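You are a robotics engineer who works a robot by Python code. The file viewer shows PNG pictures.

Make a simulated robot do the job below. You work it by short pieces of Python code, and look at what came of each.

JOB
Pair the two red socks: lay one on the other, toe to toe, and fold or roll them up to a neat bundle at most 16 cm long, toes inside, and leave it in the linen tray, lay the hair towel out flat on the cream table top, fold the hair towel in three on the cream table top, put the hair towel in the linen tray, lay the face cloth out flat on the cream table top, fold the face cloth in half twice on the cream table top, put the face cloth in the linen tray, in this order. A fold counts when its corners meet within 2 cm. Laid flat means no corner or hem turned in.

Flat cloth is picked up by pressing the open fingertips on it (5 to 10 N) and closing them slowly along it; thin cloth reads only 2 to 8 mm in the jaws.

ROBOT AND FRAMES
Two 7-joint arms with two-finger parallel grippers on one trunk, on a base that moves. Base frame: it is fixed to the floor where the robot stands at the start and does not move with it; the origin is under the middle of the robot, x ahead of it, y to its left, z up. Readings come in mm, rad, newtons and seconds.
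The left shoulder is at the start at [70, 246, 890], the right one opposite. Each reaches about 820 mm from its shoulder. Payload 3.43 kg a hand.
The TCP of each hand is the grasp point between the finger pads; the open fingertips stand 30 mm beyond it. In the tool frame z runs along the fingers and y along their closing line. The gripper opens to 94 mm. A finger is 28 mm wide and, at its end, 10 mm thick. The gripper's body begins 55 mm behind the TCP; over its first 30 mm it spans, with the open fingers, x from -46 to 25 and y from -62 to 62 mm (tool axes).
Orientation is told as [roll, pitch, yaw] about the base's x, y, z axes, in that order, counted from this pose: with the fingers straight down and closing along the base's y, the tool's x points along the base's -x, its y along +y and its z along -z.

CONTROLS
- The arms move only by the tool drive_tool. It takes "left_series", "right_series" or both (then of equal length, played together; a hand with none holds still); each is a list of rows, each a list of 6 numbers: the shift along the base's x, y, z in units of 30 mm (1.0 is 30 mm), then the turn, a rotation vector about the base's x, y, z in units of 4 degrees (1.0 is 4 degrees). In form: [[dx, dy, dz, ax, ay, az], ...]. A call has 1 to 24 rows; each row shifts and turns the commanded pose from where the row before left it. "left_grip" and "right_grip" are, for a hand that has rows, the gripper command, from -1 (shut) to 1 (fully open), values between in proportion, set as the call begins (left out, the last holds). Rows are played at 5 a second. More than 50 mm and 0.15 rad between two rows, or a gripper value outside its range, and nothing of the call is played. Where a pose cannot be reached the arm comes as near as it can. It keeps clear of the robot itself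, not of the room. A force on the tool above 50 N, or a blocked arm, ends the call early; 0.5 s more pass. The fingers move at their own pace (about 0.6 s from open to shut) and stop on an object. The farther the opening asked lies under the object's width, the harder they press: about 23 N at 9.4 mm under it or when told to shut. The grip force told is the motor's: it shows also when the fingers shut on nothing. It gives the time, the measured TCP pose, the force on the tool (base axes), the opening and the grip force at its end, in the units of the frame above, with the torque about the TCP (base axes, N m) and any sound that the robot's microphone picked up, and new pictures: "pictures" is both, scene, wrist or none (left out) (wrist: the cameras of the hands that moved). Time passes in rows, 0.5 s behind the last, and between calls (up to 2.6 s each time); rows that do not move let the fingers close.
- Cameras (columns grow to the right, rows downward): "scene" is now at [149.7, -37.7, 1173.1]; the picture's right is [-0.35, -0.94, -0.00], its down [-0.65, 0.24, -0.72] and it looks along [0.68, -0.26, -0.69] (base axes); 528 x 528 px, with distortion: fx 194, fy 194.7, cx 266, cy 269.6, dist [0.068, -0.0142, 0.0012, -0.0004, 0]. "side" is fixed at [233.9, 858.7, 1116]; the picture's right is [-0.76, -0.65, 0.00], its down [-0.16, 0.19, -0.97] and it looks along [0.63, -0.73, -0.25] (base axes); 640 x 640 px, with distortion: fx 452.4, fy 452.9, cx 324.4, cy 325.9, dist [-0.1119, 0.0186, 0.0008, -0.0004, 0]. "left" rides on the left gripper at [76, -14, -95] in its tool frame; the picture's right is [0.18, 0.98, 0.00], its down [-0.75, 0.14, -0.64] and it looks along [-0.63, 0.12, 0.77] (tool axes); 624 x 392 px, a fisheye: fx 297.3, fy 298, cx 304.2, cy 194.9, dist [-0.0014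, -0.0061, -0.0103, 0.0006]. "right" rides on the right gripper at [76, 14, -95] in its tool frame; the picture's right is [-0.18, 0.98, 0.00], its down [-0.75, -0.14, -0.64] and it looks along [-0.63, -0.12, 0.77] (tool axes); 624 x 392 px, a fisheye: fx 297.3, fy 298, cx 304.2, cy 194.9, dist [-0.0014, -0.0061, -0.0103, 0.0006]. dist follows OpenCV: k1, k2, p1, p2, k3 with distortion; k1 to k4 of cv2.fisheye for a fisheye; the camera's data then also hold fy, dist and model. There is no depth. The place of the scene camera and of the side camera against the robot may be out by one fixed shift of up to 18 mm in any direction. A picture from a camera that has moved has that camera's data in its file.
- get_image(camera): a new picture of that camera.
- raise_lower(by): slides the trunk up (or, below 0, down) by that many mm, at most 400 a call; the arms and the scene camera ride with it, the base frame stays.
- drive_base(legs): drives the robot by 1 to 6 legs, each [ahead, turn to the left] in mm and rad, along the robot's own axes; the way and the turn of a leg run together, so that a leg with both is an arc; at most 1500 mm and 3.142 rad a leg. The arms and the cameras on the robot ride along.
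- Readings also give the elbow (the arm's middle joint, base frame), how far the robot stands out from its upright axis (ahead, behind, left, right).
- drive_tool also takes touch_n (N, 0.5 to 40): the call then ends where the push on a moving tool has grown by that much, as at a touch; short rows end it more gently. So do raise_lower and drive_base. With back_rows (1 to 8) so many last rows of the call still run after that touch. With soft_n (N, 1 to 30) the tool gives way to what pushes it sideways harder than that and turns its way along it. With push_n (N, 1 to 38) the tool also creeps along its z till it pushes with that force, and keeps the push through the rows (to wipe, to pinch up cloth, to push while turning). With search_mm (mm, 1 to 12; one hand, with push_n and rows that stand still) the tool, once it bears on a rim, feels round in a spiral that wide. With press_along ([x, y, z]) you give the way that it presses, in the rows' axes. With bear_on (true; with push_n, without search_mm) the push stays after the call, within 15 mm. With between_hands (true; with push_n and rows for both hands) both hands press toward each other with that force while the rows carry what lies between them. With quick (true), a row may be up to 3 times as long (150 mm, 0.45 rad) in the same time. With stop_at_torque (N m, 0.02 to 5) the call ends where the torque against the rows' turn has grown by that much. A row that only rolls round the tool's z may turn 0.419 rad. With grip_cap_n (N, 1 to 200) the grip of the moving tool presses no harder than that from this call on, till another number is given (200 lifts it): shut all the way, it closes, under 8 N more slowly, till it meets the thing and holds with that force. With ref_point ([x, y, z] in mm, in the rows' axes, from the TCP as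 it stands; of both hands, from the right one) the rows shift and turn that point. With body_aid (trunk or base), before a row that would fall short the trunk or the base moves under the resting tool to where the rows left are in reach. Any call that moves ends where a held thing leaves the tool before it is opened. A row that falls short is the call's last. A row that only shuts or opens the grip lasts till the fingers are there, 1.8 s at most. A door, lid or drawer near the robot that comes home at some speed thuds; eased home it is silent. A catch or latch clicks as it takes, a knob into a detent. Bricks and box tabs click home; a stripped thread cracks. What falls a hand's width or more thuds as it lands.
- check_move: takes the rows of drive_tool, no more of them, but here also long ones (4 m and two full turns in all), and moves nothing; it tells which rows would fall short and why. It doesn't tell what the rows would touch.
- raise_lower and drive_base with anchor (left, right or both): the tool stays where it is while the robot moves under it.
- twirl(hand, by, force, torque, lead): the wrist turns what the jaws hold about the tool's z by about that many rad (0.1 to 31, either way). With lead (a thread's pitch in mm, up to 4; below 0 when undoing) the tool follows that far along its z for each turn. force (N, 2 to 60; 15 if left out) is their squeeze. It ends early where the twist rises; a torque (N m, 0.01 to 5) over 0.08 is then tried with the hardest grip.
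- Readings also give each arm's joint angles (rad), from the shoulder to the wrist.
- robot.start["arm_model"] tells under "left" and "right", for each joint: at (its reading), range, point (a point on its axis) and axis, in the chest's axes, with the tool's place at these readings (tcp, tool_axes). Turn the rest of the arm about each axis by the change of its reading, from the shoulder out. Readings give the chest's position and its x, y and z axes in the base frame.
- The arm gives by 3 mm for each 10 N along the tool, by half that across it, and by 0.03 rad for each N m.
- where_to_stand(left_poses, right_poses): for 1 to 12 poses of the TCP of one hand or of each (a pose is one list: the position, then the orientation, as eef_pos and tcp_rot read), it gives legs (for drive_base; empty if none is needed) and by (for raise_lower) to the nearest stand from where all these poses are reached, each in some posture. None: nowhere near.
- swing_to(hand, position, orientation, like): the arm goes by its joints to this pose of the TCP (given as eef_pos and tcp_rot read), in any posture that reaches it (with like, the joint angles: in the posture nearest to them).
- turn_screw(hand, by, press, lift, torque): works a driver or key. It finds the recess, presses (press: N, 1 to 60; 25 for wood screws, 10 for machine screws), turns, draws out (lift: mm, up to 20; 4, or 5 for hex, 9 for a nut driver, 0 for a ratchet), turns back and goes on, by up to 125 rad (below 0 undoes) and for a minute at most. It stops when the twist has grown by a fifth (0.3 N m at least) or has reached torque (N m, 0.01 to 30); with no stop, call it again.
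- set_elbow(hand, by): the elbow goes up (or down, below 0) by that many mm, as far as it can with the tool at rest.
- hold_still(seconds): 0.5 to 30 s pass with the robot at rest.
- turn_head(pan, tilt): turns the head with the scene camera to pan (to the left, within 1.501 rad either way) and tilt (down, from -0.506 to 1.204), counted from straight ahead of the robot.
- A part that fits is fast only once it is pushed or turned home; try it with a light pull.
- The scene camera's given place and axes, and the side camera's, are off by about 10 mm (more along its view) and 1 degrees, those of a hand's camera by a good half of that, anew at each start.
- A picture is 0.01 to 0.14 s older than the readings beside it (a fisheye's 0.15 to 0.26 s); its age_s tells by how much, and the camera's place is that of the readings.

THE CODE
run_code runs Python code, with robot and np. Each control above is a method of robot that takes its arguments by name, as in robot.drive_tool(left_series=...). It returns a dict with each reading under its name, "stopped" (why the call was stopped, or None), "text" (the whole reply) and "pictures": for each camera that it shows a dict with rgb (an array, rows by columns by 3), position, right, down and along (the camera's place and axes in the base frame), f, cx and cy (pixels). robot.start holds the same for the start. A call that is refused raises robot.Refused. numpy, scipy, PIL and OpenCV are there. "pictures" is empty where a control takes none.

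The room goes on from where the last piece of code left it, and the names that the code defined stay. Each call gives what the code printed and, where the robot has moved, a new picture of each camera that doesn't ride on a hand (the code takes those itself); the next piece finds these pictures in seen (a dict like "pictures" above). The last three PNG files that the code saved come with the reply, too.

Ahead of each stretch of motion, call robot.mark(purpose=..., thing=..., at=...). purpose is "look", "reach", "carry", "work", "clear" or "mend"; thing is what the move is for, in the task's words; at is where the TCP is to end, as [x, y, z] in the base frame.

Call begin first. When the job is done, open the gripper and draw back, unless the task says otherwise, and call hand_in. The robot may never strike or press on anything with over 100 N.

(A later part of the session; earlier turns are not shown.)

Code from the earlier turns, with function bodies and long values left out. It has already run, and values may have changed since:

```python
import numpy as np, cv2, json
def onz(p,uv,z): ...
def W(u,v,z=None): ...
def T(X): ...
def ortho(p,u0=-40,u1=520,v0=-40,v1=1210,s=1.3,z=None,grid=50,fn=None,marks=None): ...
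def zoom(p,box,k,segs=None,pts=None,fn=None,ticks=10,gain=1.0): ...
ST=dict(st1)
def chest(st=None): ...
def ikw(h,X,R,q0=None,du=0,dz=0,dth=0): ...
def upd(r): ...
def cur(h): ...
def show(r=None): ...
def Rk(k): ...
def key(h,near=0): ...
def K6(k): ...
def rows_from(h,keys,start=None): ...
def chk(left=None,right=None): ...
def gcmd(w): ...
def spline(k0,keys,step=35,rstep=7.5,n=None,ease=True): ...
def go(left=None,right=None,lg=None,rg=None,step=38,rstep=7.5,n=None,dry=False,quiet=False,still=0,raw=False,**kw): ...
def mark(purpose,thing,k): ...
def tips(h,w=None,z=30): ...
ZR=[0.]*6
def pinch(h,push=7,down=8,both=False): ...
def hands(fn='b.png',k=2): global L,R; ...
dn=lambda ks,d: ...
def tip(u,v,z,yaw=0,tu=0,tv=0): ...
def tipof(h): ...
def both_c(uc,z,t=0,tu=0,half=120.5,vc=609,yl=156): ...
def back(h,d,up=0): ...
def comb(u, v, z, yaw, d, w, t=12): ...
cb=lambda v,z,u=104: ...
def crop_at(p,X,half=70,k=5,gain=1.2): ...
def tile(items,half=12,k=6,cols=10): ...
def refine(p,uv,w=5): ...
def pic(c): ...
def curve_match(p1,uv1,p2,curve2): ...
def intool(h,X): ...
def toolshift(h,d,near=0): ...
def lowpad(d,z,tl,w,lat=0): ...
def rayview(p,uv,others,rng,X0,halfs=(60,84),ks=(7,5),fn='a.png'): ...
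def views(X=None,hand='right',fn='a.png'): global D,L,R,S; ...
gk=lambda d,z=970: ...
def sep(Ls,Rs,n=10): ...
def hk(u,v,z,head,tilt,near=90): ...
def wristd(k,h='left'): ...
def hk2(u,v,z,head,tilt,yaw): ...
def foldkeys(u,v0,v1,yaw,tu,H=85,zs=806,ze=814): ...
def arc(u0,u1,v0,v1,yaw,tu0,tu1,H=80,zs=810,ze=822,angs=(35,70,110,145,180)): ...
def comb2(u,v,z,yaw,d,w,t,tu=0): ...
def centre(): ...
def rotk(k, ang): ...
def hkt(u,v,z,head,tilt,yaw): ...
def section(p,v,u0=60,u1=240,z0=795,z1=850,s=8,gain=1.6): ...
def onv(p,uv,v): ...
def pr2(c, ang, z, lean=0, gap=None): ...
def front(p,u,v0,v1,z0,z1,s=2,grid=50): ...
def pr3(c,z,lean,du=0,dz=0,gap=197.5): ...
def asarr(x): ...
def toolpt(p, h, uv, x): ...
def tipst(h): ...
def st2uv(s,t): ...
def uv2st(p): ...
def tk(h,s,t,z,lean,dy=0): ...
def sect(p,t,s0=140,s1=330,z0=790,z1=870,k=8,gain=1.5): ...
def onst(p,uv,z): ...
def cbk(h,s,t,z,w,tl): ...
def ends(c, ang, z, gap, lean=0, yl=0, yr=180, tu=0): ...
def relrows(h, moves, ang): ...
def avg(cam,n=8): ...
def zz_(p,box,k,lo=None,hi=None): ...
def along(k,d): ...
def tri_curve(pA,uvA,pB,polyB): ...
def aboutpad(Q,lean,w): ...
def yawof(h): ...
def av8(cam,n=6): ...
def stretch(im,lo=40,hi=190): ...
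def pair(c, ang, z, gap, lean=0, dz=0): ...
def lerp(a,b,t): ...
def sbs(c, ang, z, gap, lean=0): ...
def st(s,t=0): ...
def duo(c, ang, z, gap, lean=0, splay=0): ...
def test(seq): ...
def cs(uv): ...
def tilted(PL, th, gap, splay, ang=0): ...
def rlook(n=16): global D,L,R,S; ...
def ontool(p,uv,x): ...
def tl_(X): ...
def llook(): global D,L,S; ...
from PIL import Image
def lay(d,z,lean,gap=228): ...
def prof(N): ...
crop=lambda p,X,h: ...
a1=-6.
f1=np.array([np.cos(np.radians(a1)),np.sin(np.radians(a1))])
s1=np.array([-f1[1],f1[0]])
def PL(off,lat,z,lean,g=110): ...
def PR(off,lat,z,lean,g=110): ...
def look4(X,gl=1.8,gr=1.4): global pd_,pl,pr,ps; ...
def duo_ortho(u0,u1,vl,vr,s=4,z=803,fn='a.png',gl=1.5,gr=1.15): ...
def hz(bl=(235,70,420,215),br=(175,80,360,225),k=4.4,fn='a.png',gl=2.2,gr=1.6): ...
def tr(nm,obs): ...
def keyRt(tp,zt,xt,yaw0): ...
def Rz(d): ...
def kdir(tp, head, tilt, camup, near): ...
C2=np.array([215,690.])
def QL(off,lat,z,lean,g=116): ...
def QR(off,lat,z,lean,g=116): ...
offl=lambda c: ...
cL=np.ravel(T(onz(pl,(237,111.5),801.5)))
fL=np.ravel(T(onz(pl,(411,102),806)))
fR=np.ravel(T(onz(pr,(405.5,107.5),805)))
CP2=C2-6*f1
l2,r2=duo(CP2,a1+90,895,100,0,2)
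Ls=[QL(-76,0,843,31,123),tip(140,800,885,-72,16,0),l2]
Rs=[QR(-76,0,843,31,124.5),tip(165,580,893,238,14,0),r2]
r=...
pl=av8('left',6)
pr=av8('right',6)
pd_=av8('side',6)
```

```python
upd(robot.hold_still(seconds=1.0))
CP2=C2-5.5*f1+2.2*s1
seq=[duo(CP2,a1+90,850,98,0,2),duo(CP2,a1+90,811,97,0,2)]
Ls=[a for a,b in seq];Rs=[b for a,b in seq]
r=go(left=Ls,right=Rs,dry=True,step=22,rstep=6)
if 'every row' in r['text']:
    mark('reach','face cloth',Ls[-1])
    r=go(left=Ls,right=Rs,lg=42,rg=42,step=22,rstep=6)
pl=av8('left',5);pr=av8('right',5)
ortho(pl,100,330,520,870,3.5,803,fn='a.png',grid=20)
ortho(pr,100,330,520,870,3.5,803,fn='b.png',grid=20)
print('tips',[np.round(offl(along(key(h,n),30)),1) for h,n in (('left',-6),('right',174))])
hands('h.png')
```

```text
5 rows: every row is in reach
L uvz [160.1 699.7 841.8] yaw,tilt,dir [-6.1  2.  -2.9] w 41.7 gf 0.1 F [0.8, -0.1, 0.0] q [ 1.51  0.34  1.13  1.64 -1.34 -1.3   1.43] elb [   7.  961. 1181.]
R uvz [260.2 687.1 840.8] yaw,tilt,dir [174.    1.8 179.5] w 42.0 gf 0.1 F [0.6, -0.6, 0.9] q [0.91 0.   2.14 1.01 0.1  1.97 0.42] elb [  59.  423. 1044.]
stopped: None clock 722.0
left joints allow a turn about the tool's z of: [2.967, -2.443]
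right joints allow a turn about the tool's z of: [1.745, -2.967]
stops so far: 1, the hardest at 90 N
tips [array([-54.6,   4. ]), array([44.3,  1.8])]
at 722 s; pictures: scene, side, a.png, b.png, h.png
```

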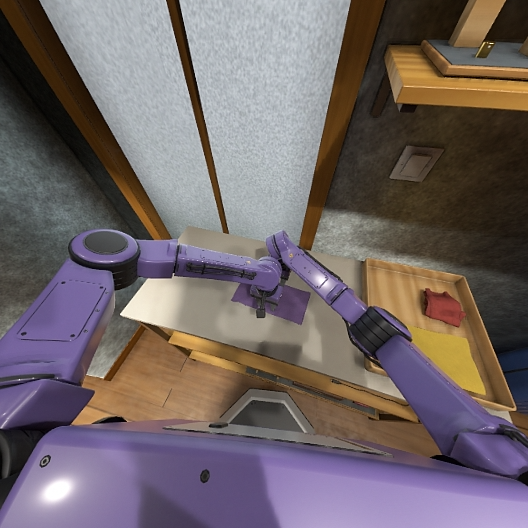

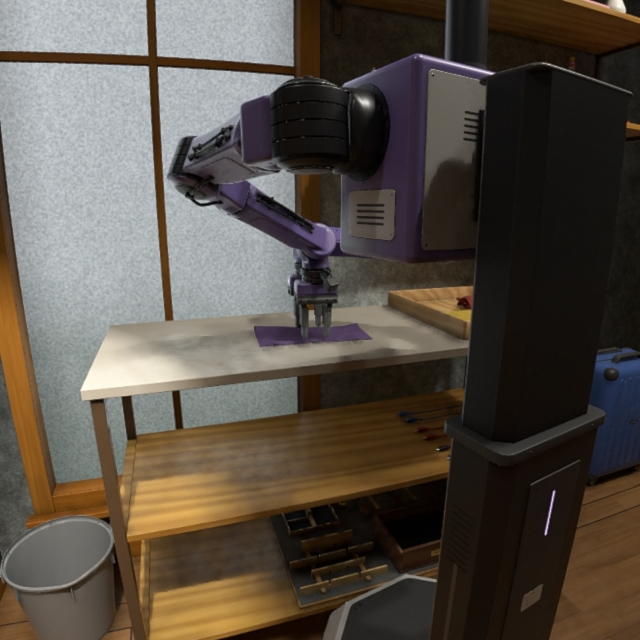

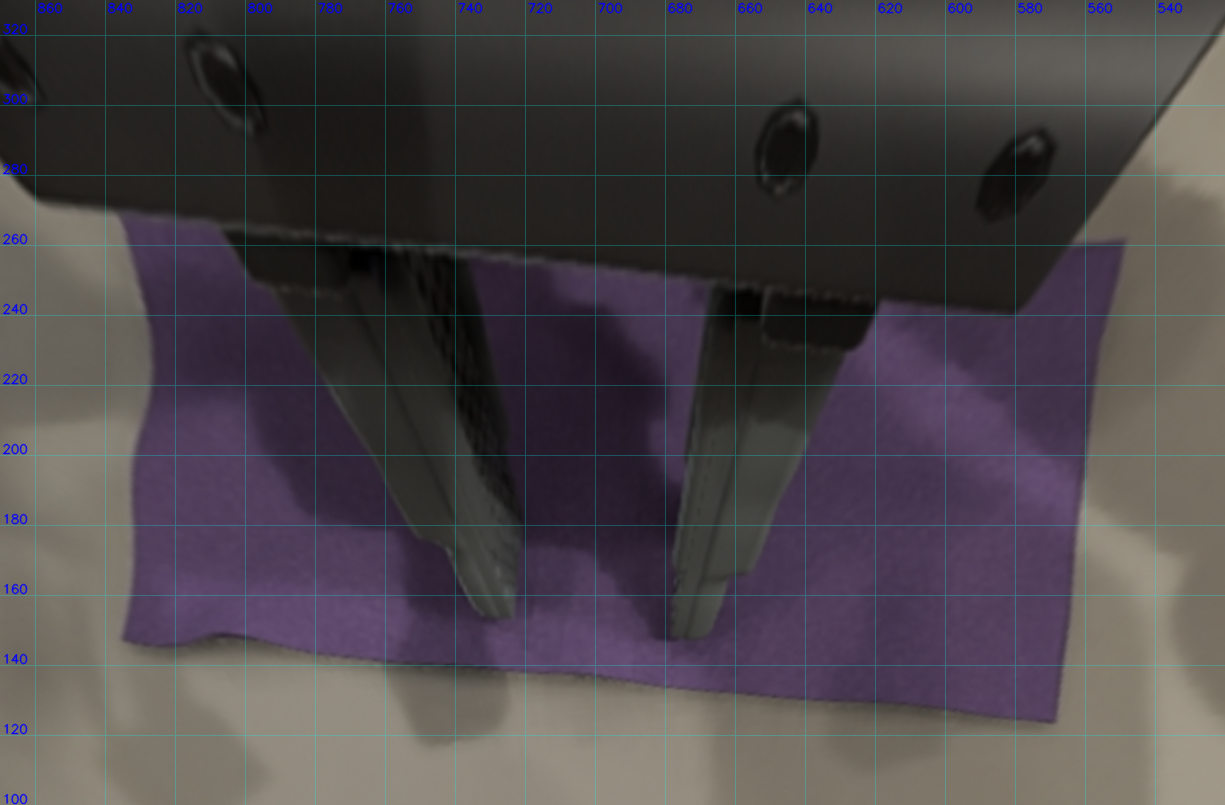

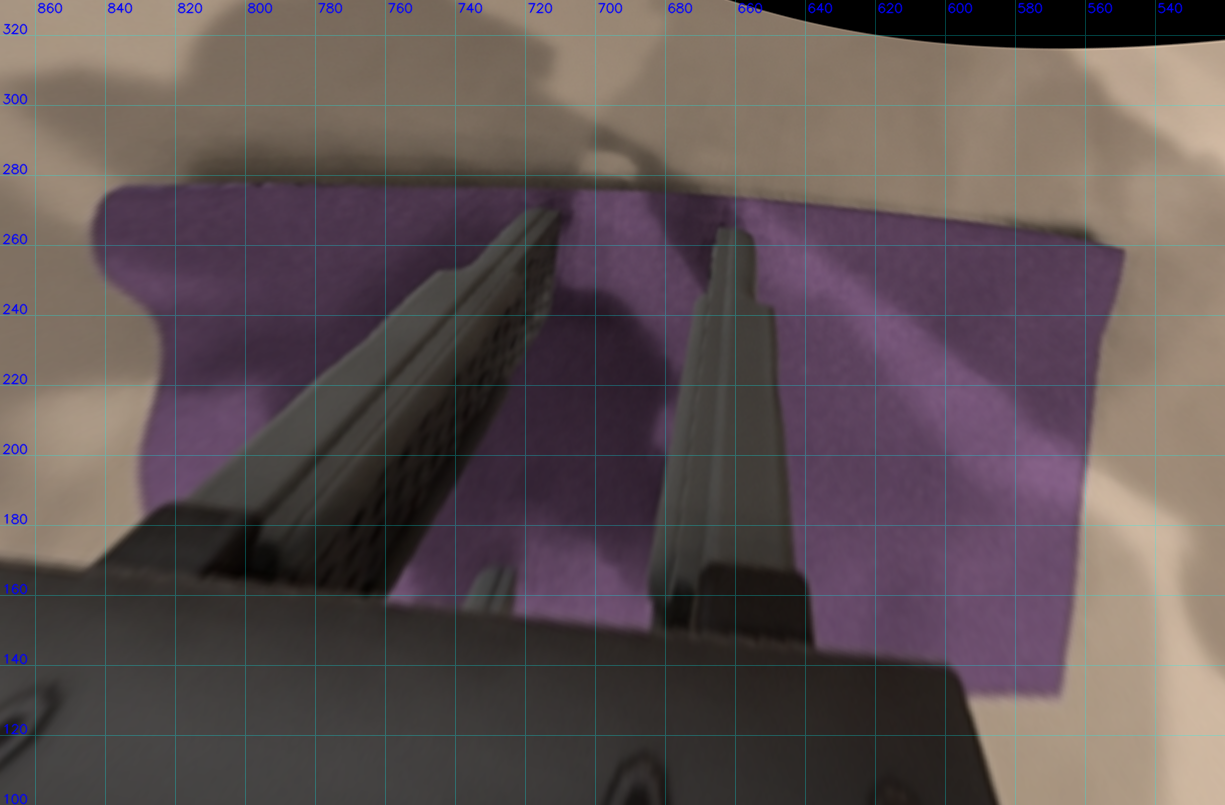

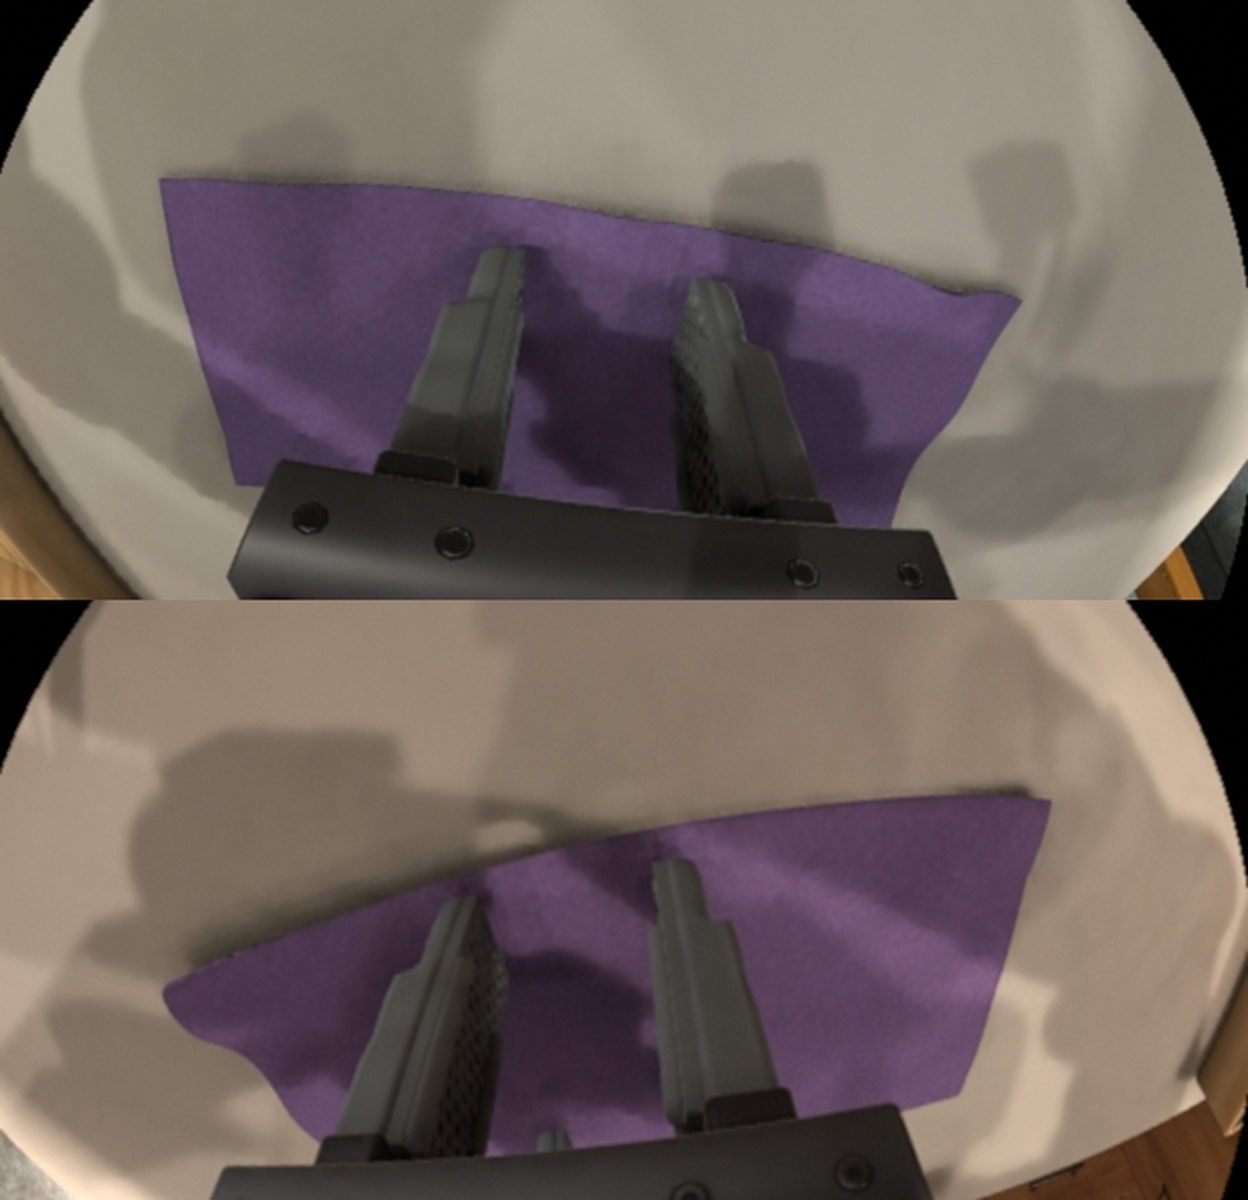

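```python
mark('work','face cloth',key('left',-6))
dn=[[0,0,-0.1,0,0,0]]*5
r=upd(robot.drive_tool(left_series=dn,right_series=dn,touch_n=2.5));show(r)
r=upd(robot.drive_tool(left_series=[ZR]*3,right_series=[ZR]*3,push_n=7,bear_on=True));show(r)
if min(ST['left_wrist_force'][2],ST['right_wrist_force'][2])>4:
    for w in (34,26,18,11):
        r=upd(robot.drive_tool(left_series=[ZR],right_series=[ZR],left_grip=gcmd(w),right_grip=gcmd(w)))
        print(w,r['clock'],[(ST[h+'_grip_width'],ST[h+'_gripper_force'],ST[h+'_wrist_force']) for h in('left','right')],r['stopped'])
        if r['stopped']: break
pl=av8('left',5);pr=av8('right',5);pd_=av8('side',6)
hz((235,70,380,200),(215,80,360,210),k=5.5,gl=2.4,gr=1.8)
zoom(pd_,crop(pd_,W(215,690,810),70),7,fn='c.png',gain=1.7)
hands('h.png')
```

```text
L uvz [160.9 699.7 833.1] yaw,tilt,dir [-6.1  2.  -2.9] w 41.7 gf 0.1 F [0.2, 0.7, 0.1] q [ 1.5   0.33  1.12  1.62 -1.35 -1.28  1.42] elb [   6.  960. 1176.]
R uvz [258.8 688.2 831.2] yaw,tilt,dir [174.    1.7 179.9] w 42.0 gf 0.0 F [-0.6, 0.4, 1.0] q [ 0.9  -0.01  2.14  0.98  0.1   1.94  0.43] elb [  59.  425. 1043.]
stopped: stopped in row 5 (right hand): the force on the tool changed by as much as was asked; the commanded pose now lies on the row's line, as far along as the tool got clock 723.6
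left joints allow a turn about the tool's z of: [2.967, -2.443]
right joints allow a turn about the tool's z of: [1.92, -3.665]
stops so far: 1, the hardest at 90 N
stopped in row 5 (right hand): the force on the tool changed by as much as was asked; the commanded pose now lies on the row's line, as far along as the tool got
L uvz [160.8 699.7 832.8] yaw,tilt,dir [-6.2  2.2 -4.7] w 41.7 gf 0.0 F [1.0, 0.5, 6.2] q [ 1.49  0.33  1.12  1.61 -1.36 -1.27  1.41] elb [   6.  960. 1176.]
R uvz [258.6 688.3 831. ] yaw,tilt,dir [ 174.     1.4 -178.9] w 42.0 gf 0.0 F [0.2, -1.2, 6.3] q [ 0.89 -0.01  2.14  0.98  0.1   1.94  0.43] elb [  53.  425. 1040.]
stopped: None clock 724.4
left joints allow a turn about the tool's z of: [2.967, -2.443]
right joints allow a turn about the tool's z of: [1.745, -3.665]
stops so far: 1, the hardest at 90 N
34 725.1 [(34.2, 0.8, [1.0, -0.5, 7.3]), (34.2, 0.4, [0.3, 0.1, 5.7])] None
26 725.7 [(26.2, 0.9, [1.0, 0.1, 6.9]), (26.2, 1.3, [1.1, 0.7, 8.0])] None
18 726.3 [(16.9, 0.4, [1.2, 0.4, 7.1]), (17.7, 1.1, [0.7, 0.4, 7.9])] None
11 726.9 [(11.4, 1.0, [-1.3, 0.5, 6.9]), (11.3, 0.7, [-0.8, 0.4, 6.9])] None
at 727 s; pictures: scene, side, a.png, c.png, h.png
```

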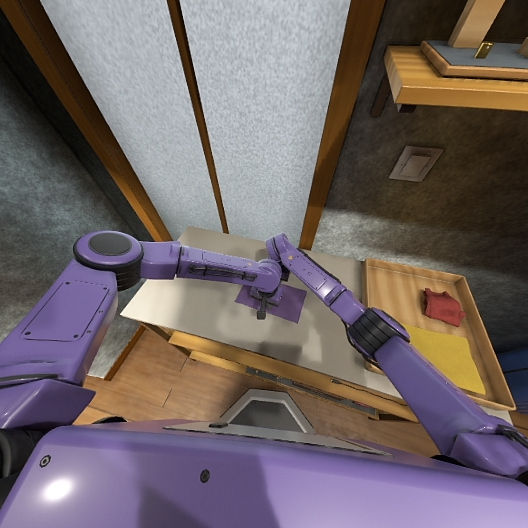

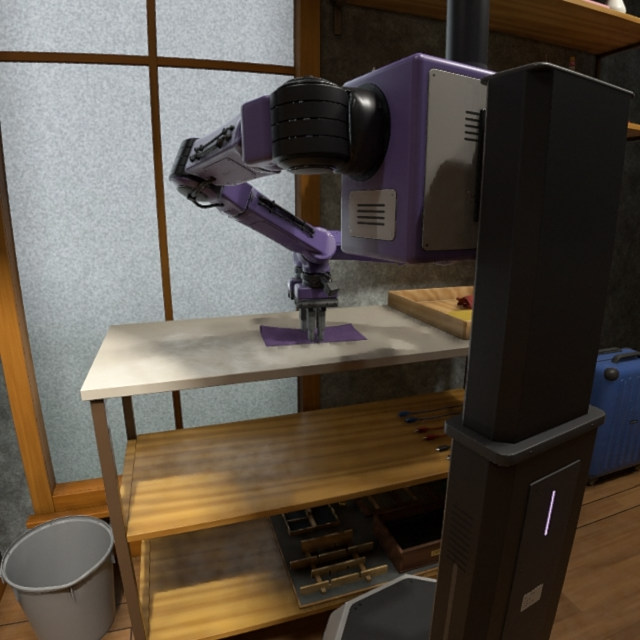

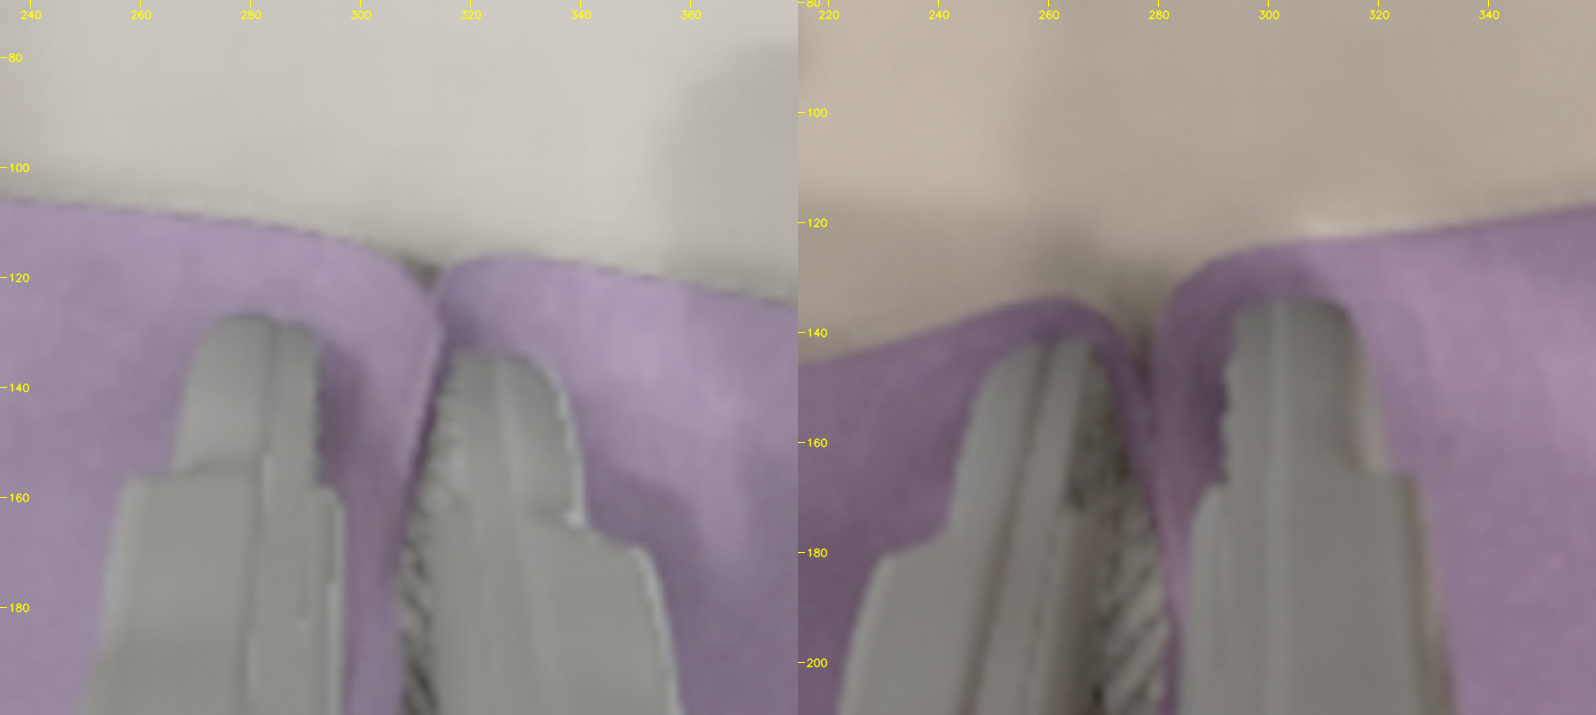

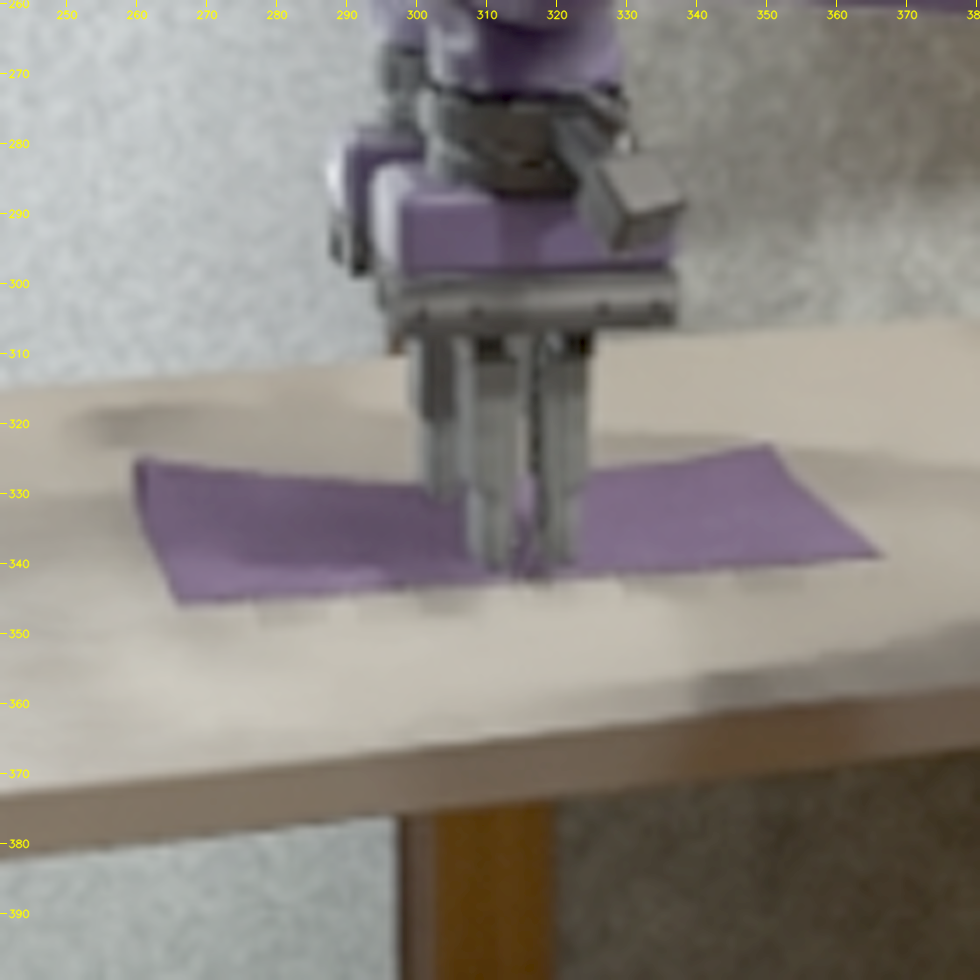

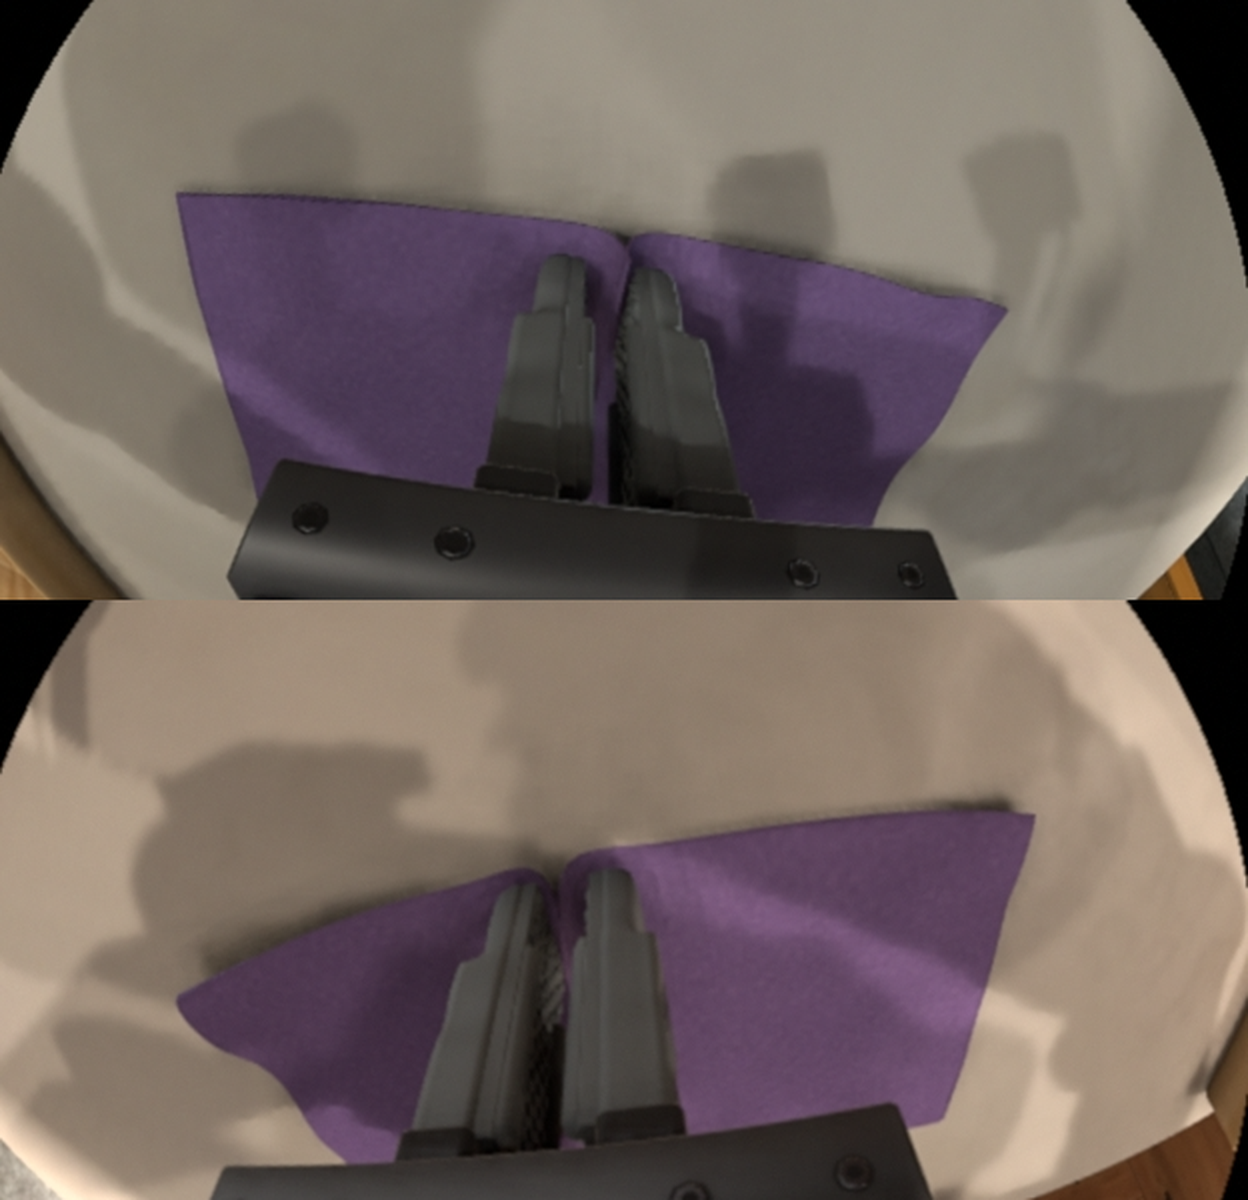

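```python
r=upd(robot.drive_tool(left_series=[ZR],right_series=[ZR],left_grip=gcmd(7),right_grip=gcmd(7)))
print([(ST[h+'_grip_width'],ST[h+'_gripper_force'],ST[h+'_wrist_force']) for h in('left','right')],r['stopped'])
r=upd(robot.drive_tool(left_series=[ZR]*3,right_series=[ZR]*3,left_grip=-1,right_grip=-1,grip_cap_n=200));show(r)
pl=av8('left',5);pr=av8('right',5);pd_=av8('side',6)
hz((235,70,380,200),(215,80,360,210),k=5.5,gl=2.4,gr=1.8)
hands('h.png')
```

```text
[(6.8, 1.7, [1.1, 0.6, 6.6]), (7.0, 1.4, [-0.8, -1.3, 8.3])] None
L uvz [160.1 698.2 832.3] yaw,tilt,dir [-5.9  2.1 -7.5] w 2.2 gf 19.2 F [-0.2, -0.6, 6.6] q [ 1.49  0.33  1.12  1.61 -1.35 -1.27  1.41] elb [   6.  960. 1176.]
R uvz [257.8 688.8 831.6] yaw,tilt,dir [174.1   1.4 171.8] w 1.7 gf 17.5 F [0.5, 1.2, 6.5] q [ 0.89 -0.    2.14  0.98  0.11  1.94  0.43] elb [  58.  423. 1040.]
stopped: None clock 728.5
left joints allow a turn about the tool's z of: [2.967, -2.443]
right joints allow a turn about the tool's z of: [1.745, -3.665]
stops so far: 1, the hardest at 90 N
at 729 s; pictures: scene, side, a.png, h.png
```

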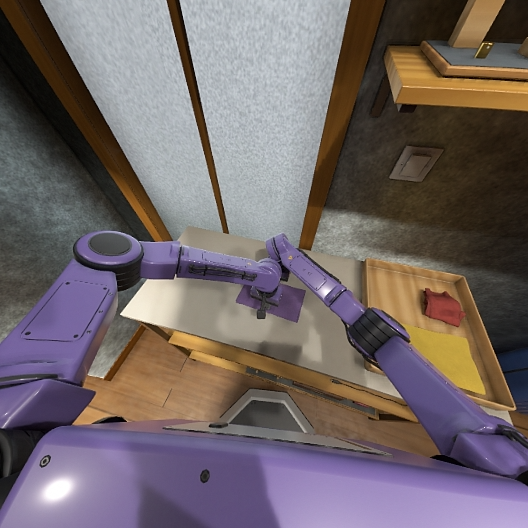

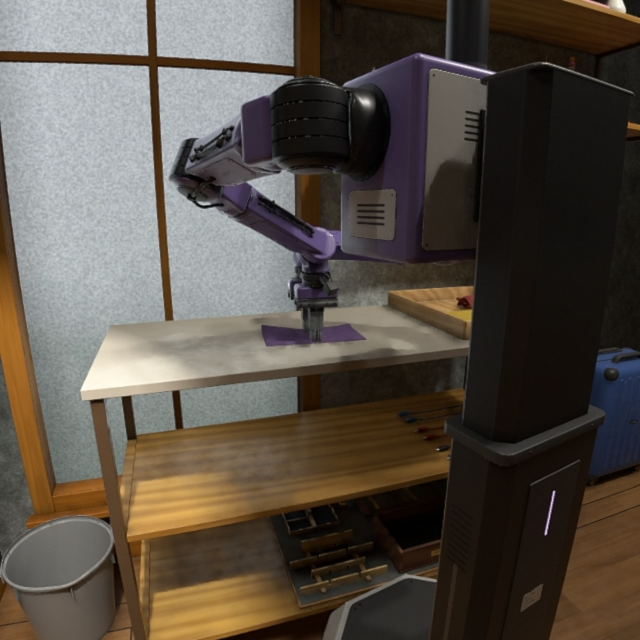

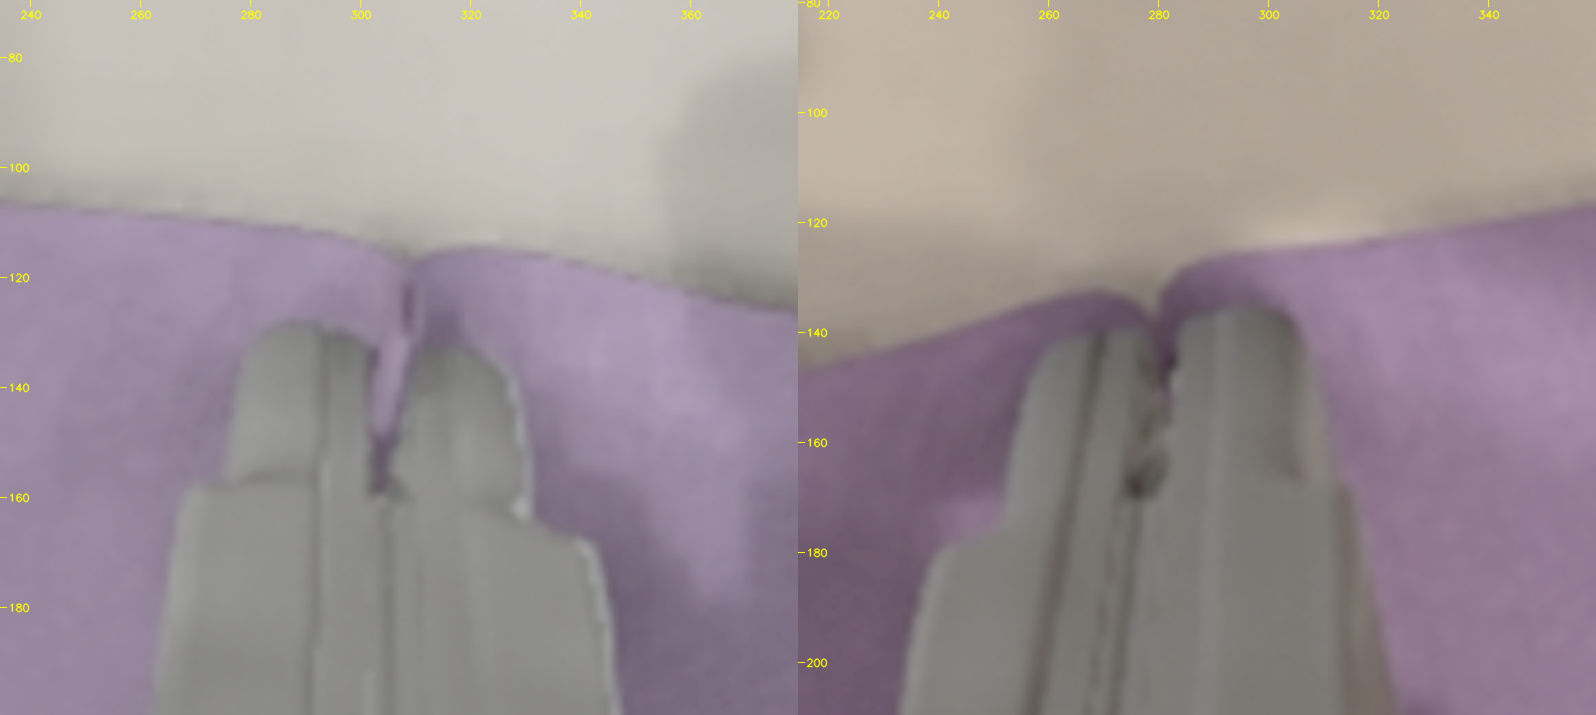

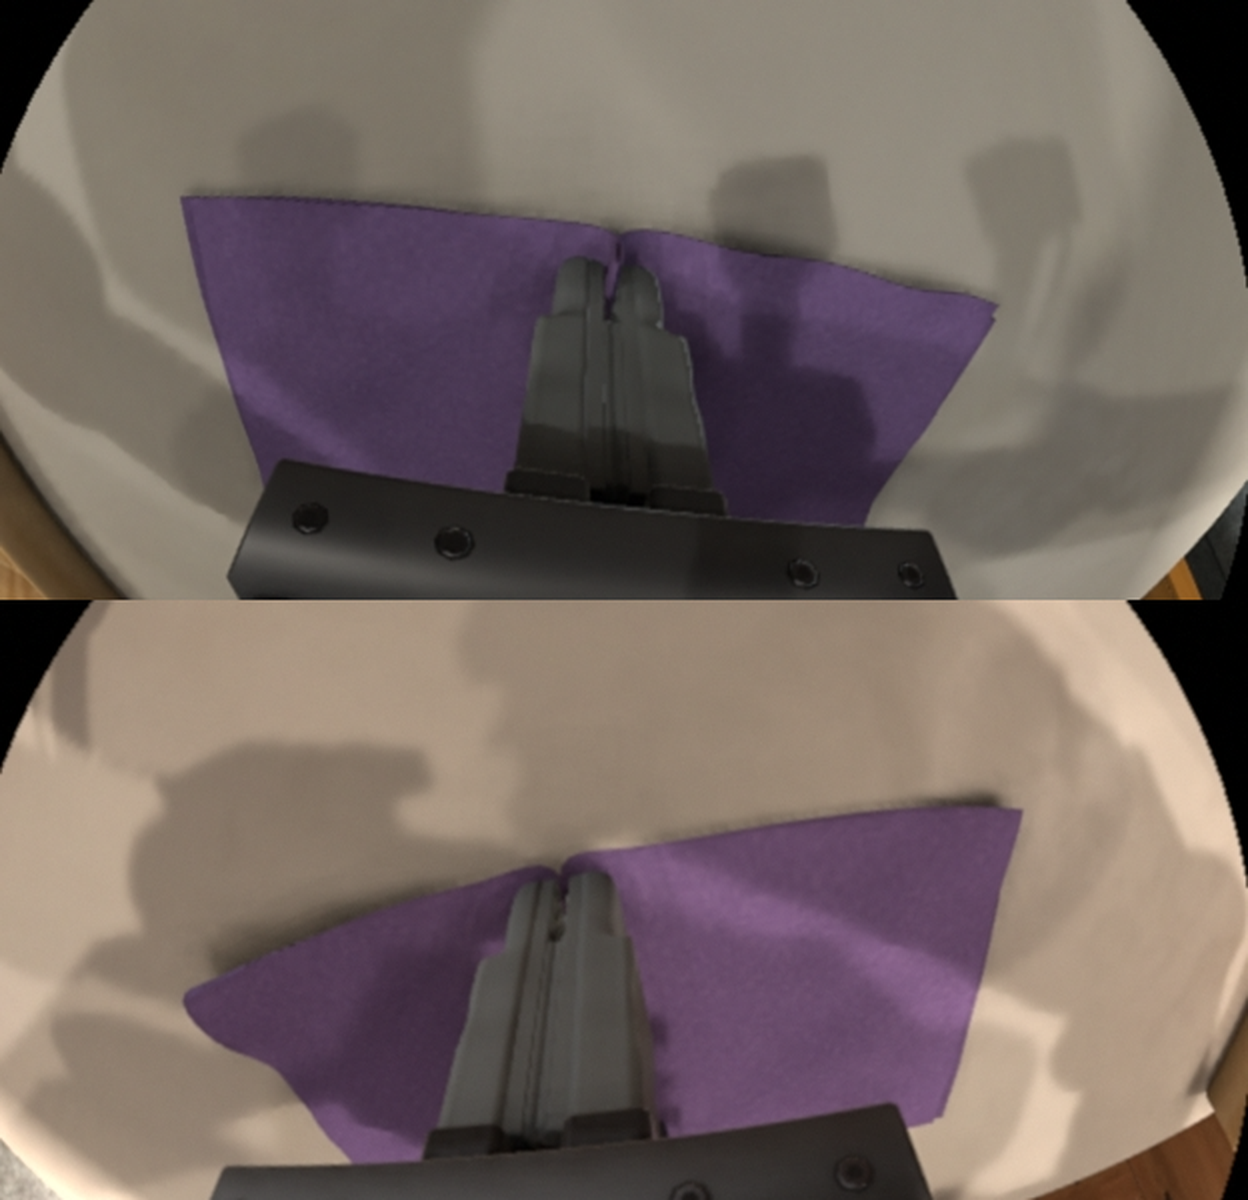

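```python
seq=[duo(CP2,a1+90,842,97.5,0,3)]
Ls=[a for a,b in seq];Rs=[b for a,b in seq]
r=go(left=Ls,right=Rs,dry=True,step=10,rstep=6)
if 'every row' in r['text']:
    mark('work','face cloth',Ls[-1])
    r=go(left=Ls,right=Rs,step=10,rstep=6)
pl=av8('left',5);pr=av8('right',5);pd_=av8('side',8)
zoom(pd_,crop(pd_,W(215,690,820),60),9,fn='c.png',gain=1.9)
hands('h.png')
```

```text
6 rows: every row is in reach
L uvz [161.8 699.1 867.5] yaw,tilt,dir [-6.   3.1 -0.7] w 2.0 gf 20.1 F [0.2, 0.0, 0.1] q [ 1.57  0.36  1.14  1.69 -1.31 -1.32  1.46] elb [   4.  968. 1202.]
R uvz [261.8 686.3 869. ] yaw,tilt,dir [173.9   3.3 177.8] w 1.7 gf 18.0 F [-1.4, 0.7, 0.3] q [0.96 0.02 2.12 1.03 0.14 2.05 0.41] elb [  70.  418. 1059.]
stopped: None clock 730.2
left joints allow a turn about the tool's z of: [4.538, -2.443]
right joints allow a turn about the tool's z of: [2.793, -3.665]
stops so far: 1, the hardest at 90 N
at 730 s; pictures: scene, side, c.png, h.png
```

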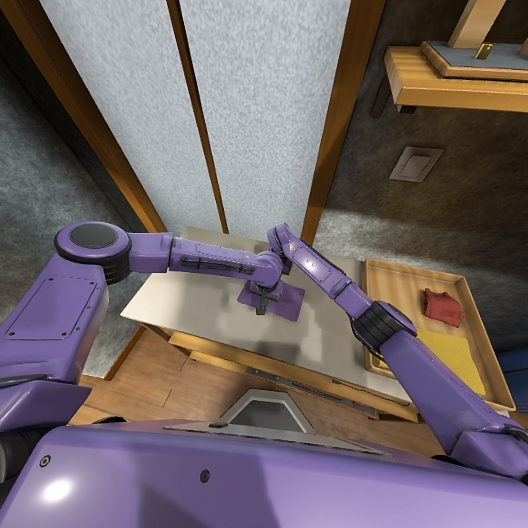

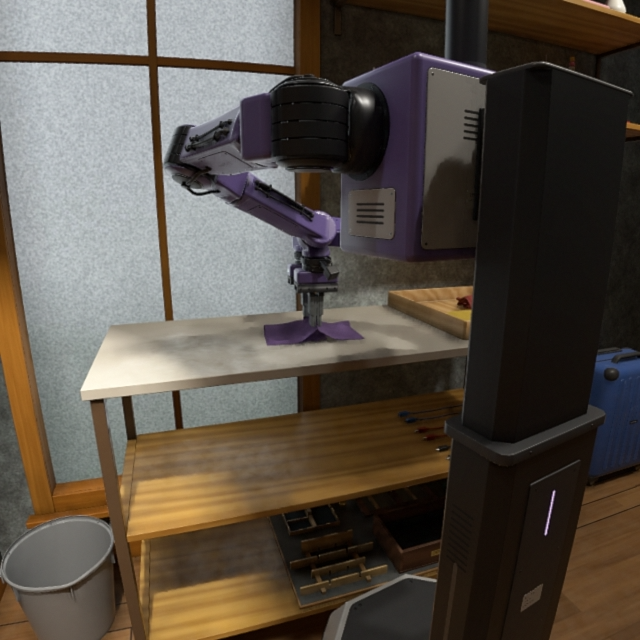

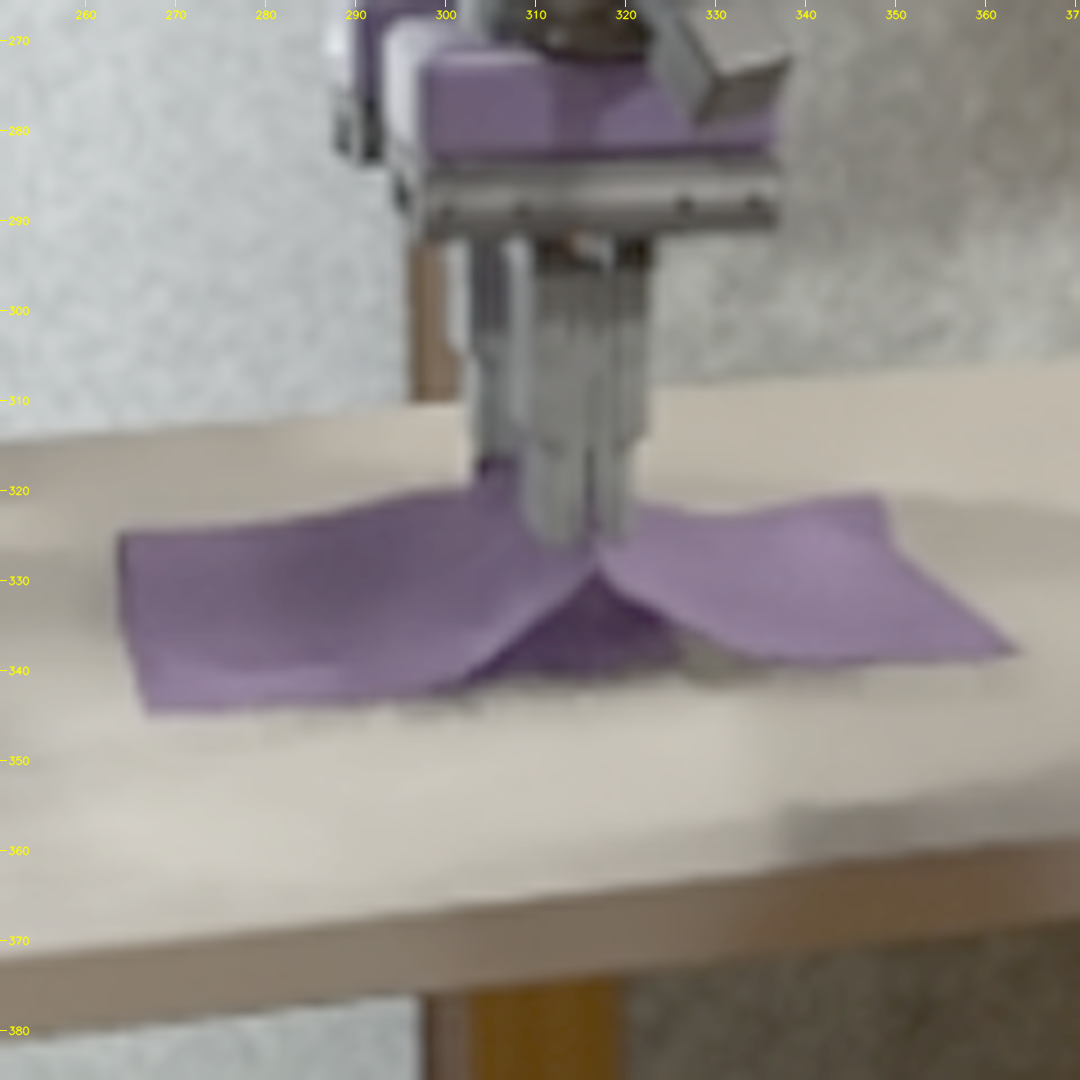

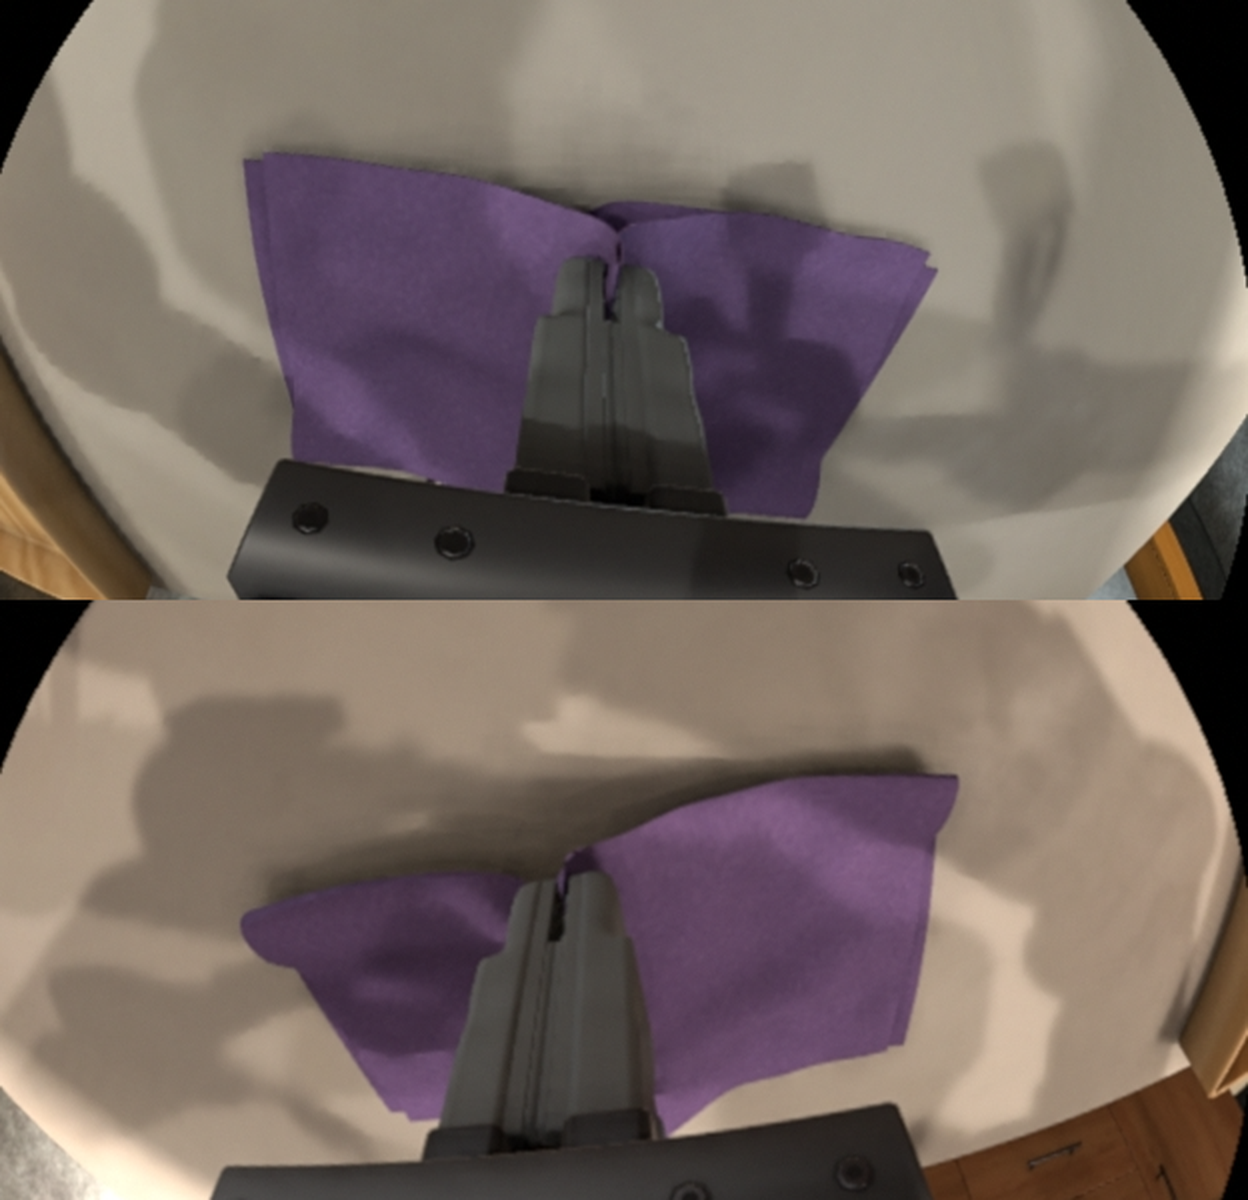

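```python
show()
```

```text
L uvz [161.8 699.1 867.5] yaw,tilt,dir [-6.   3.1 -0.7] w 2.0 gf 20.1 F [0.2, 0.0, 0.1] q [ 1.57  0.36  1.14  1.69 -1.31 -1.32  1.46] elb [   4.  968. 1202.]
R uvz [261.8 686.3 869. ] yaw,tilt,dir [173.9   3.3 177.8] w 1.7 gf 18.0 F [-1.4, 0.7, 0.3] q [0.96 0.02 2.12 1.03 0.14 2.05 0.41] elb [  70.  418. 1059.]
at 730 s; pictures: none, as the robot has not moved
```

```python
pl=av8('left',6);pr=av8('right',6);ps=av8('side',6);pc=av8('scene',6)
Image.fromarray(np.vstack([(255*(pl['rgb']/255.)**(1/1.7)).astype('uint8'),(255*(pr['rgb']/255.)**(1/1.3)).astype('uint8')])).resize((1248,1568),Image.LANCZOS).save('a.png')
X=W(210,692,810)
zoom(ps,crop(ps,X,90),6,fn='b.png',gain=1.3,ticks=20)
zoom(pc,crop(pc,X,70),8,fn='c.png',gain=1.4,ticks=20)
print(T(ps['position']),T(pc['position']),T(pl['position']),T(pr['position']))
```

```text
[-831.19030035 1011.27849809 1112.04152882] [-141.6483256   620.43782936 1469.42796725] [ 72.94471443 691.53554017 966.74259638] [341.32939277 655.93531636 957.19356345]
at 730 s; pictures: a.png, b.png, c.png
```

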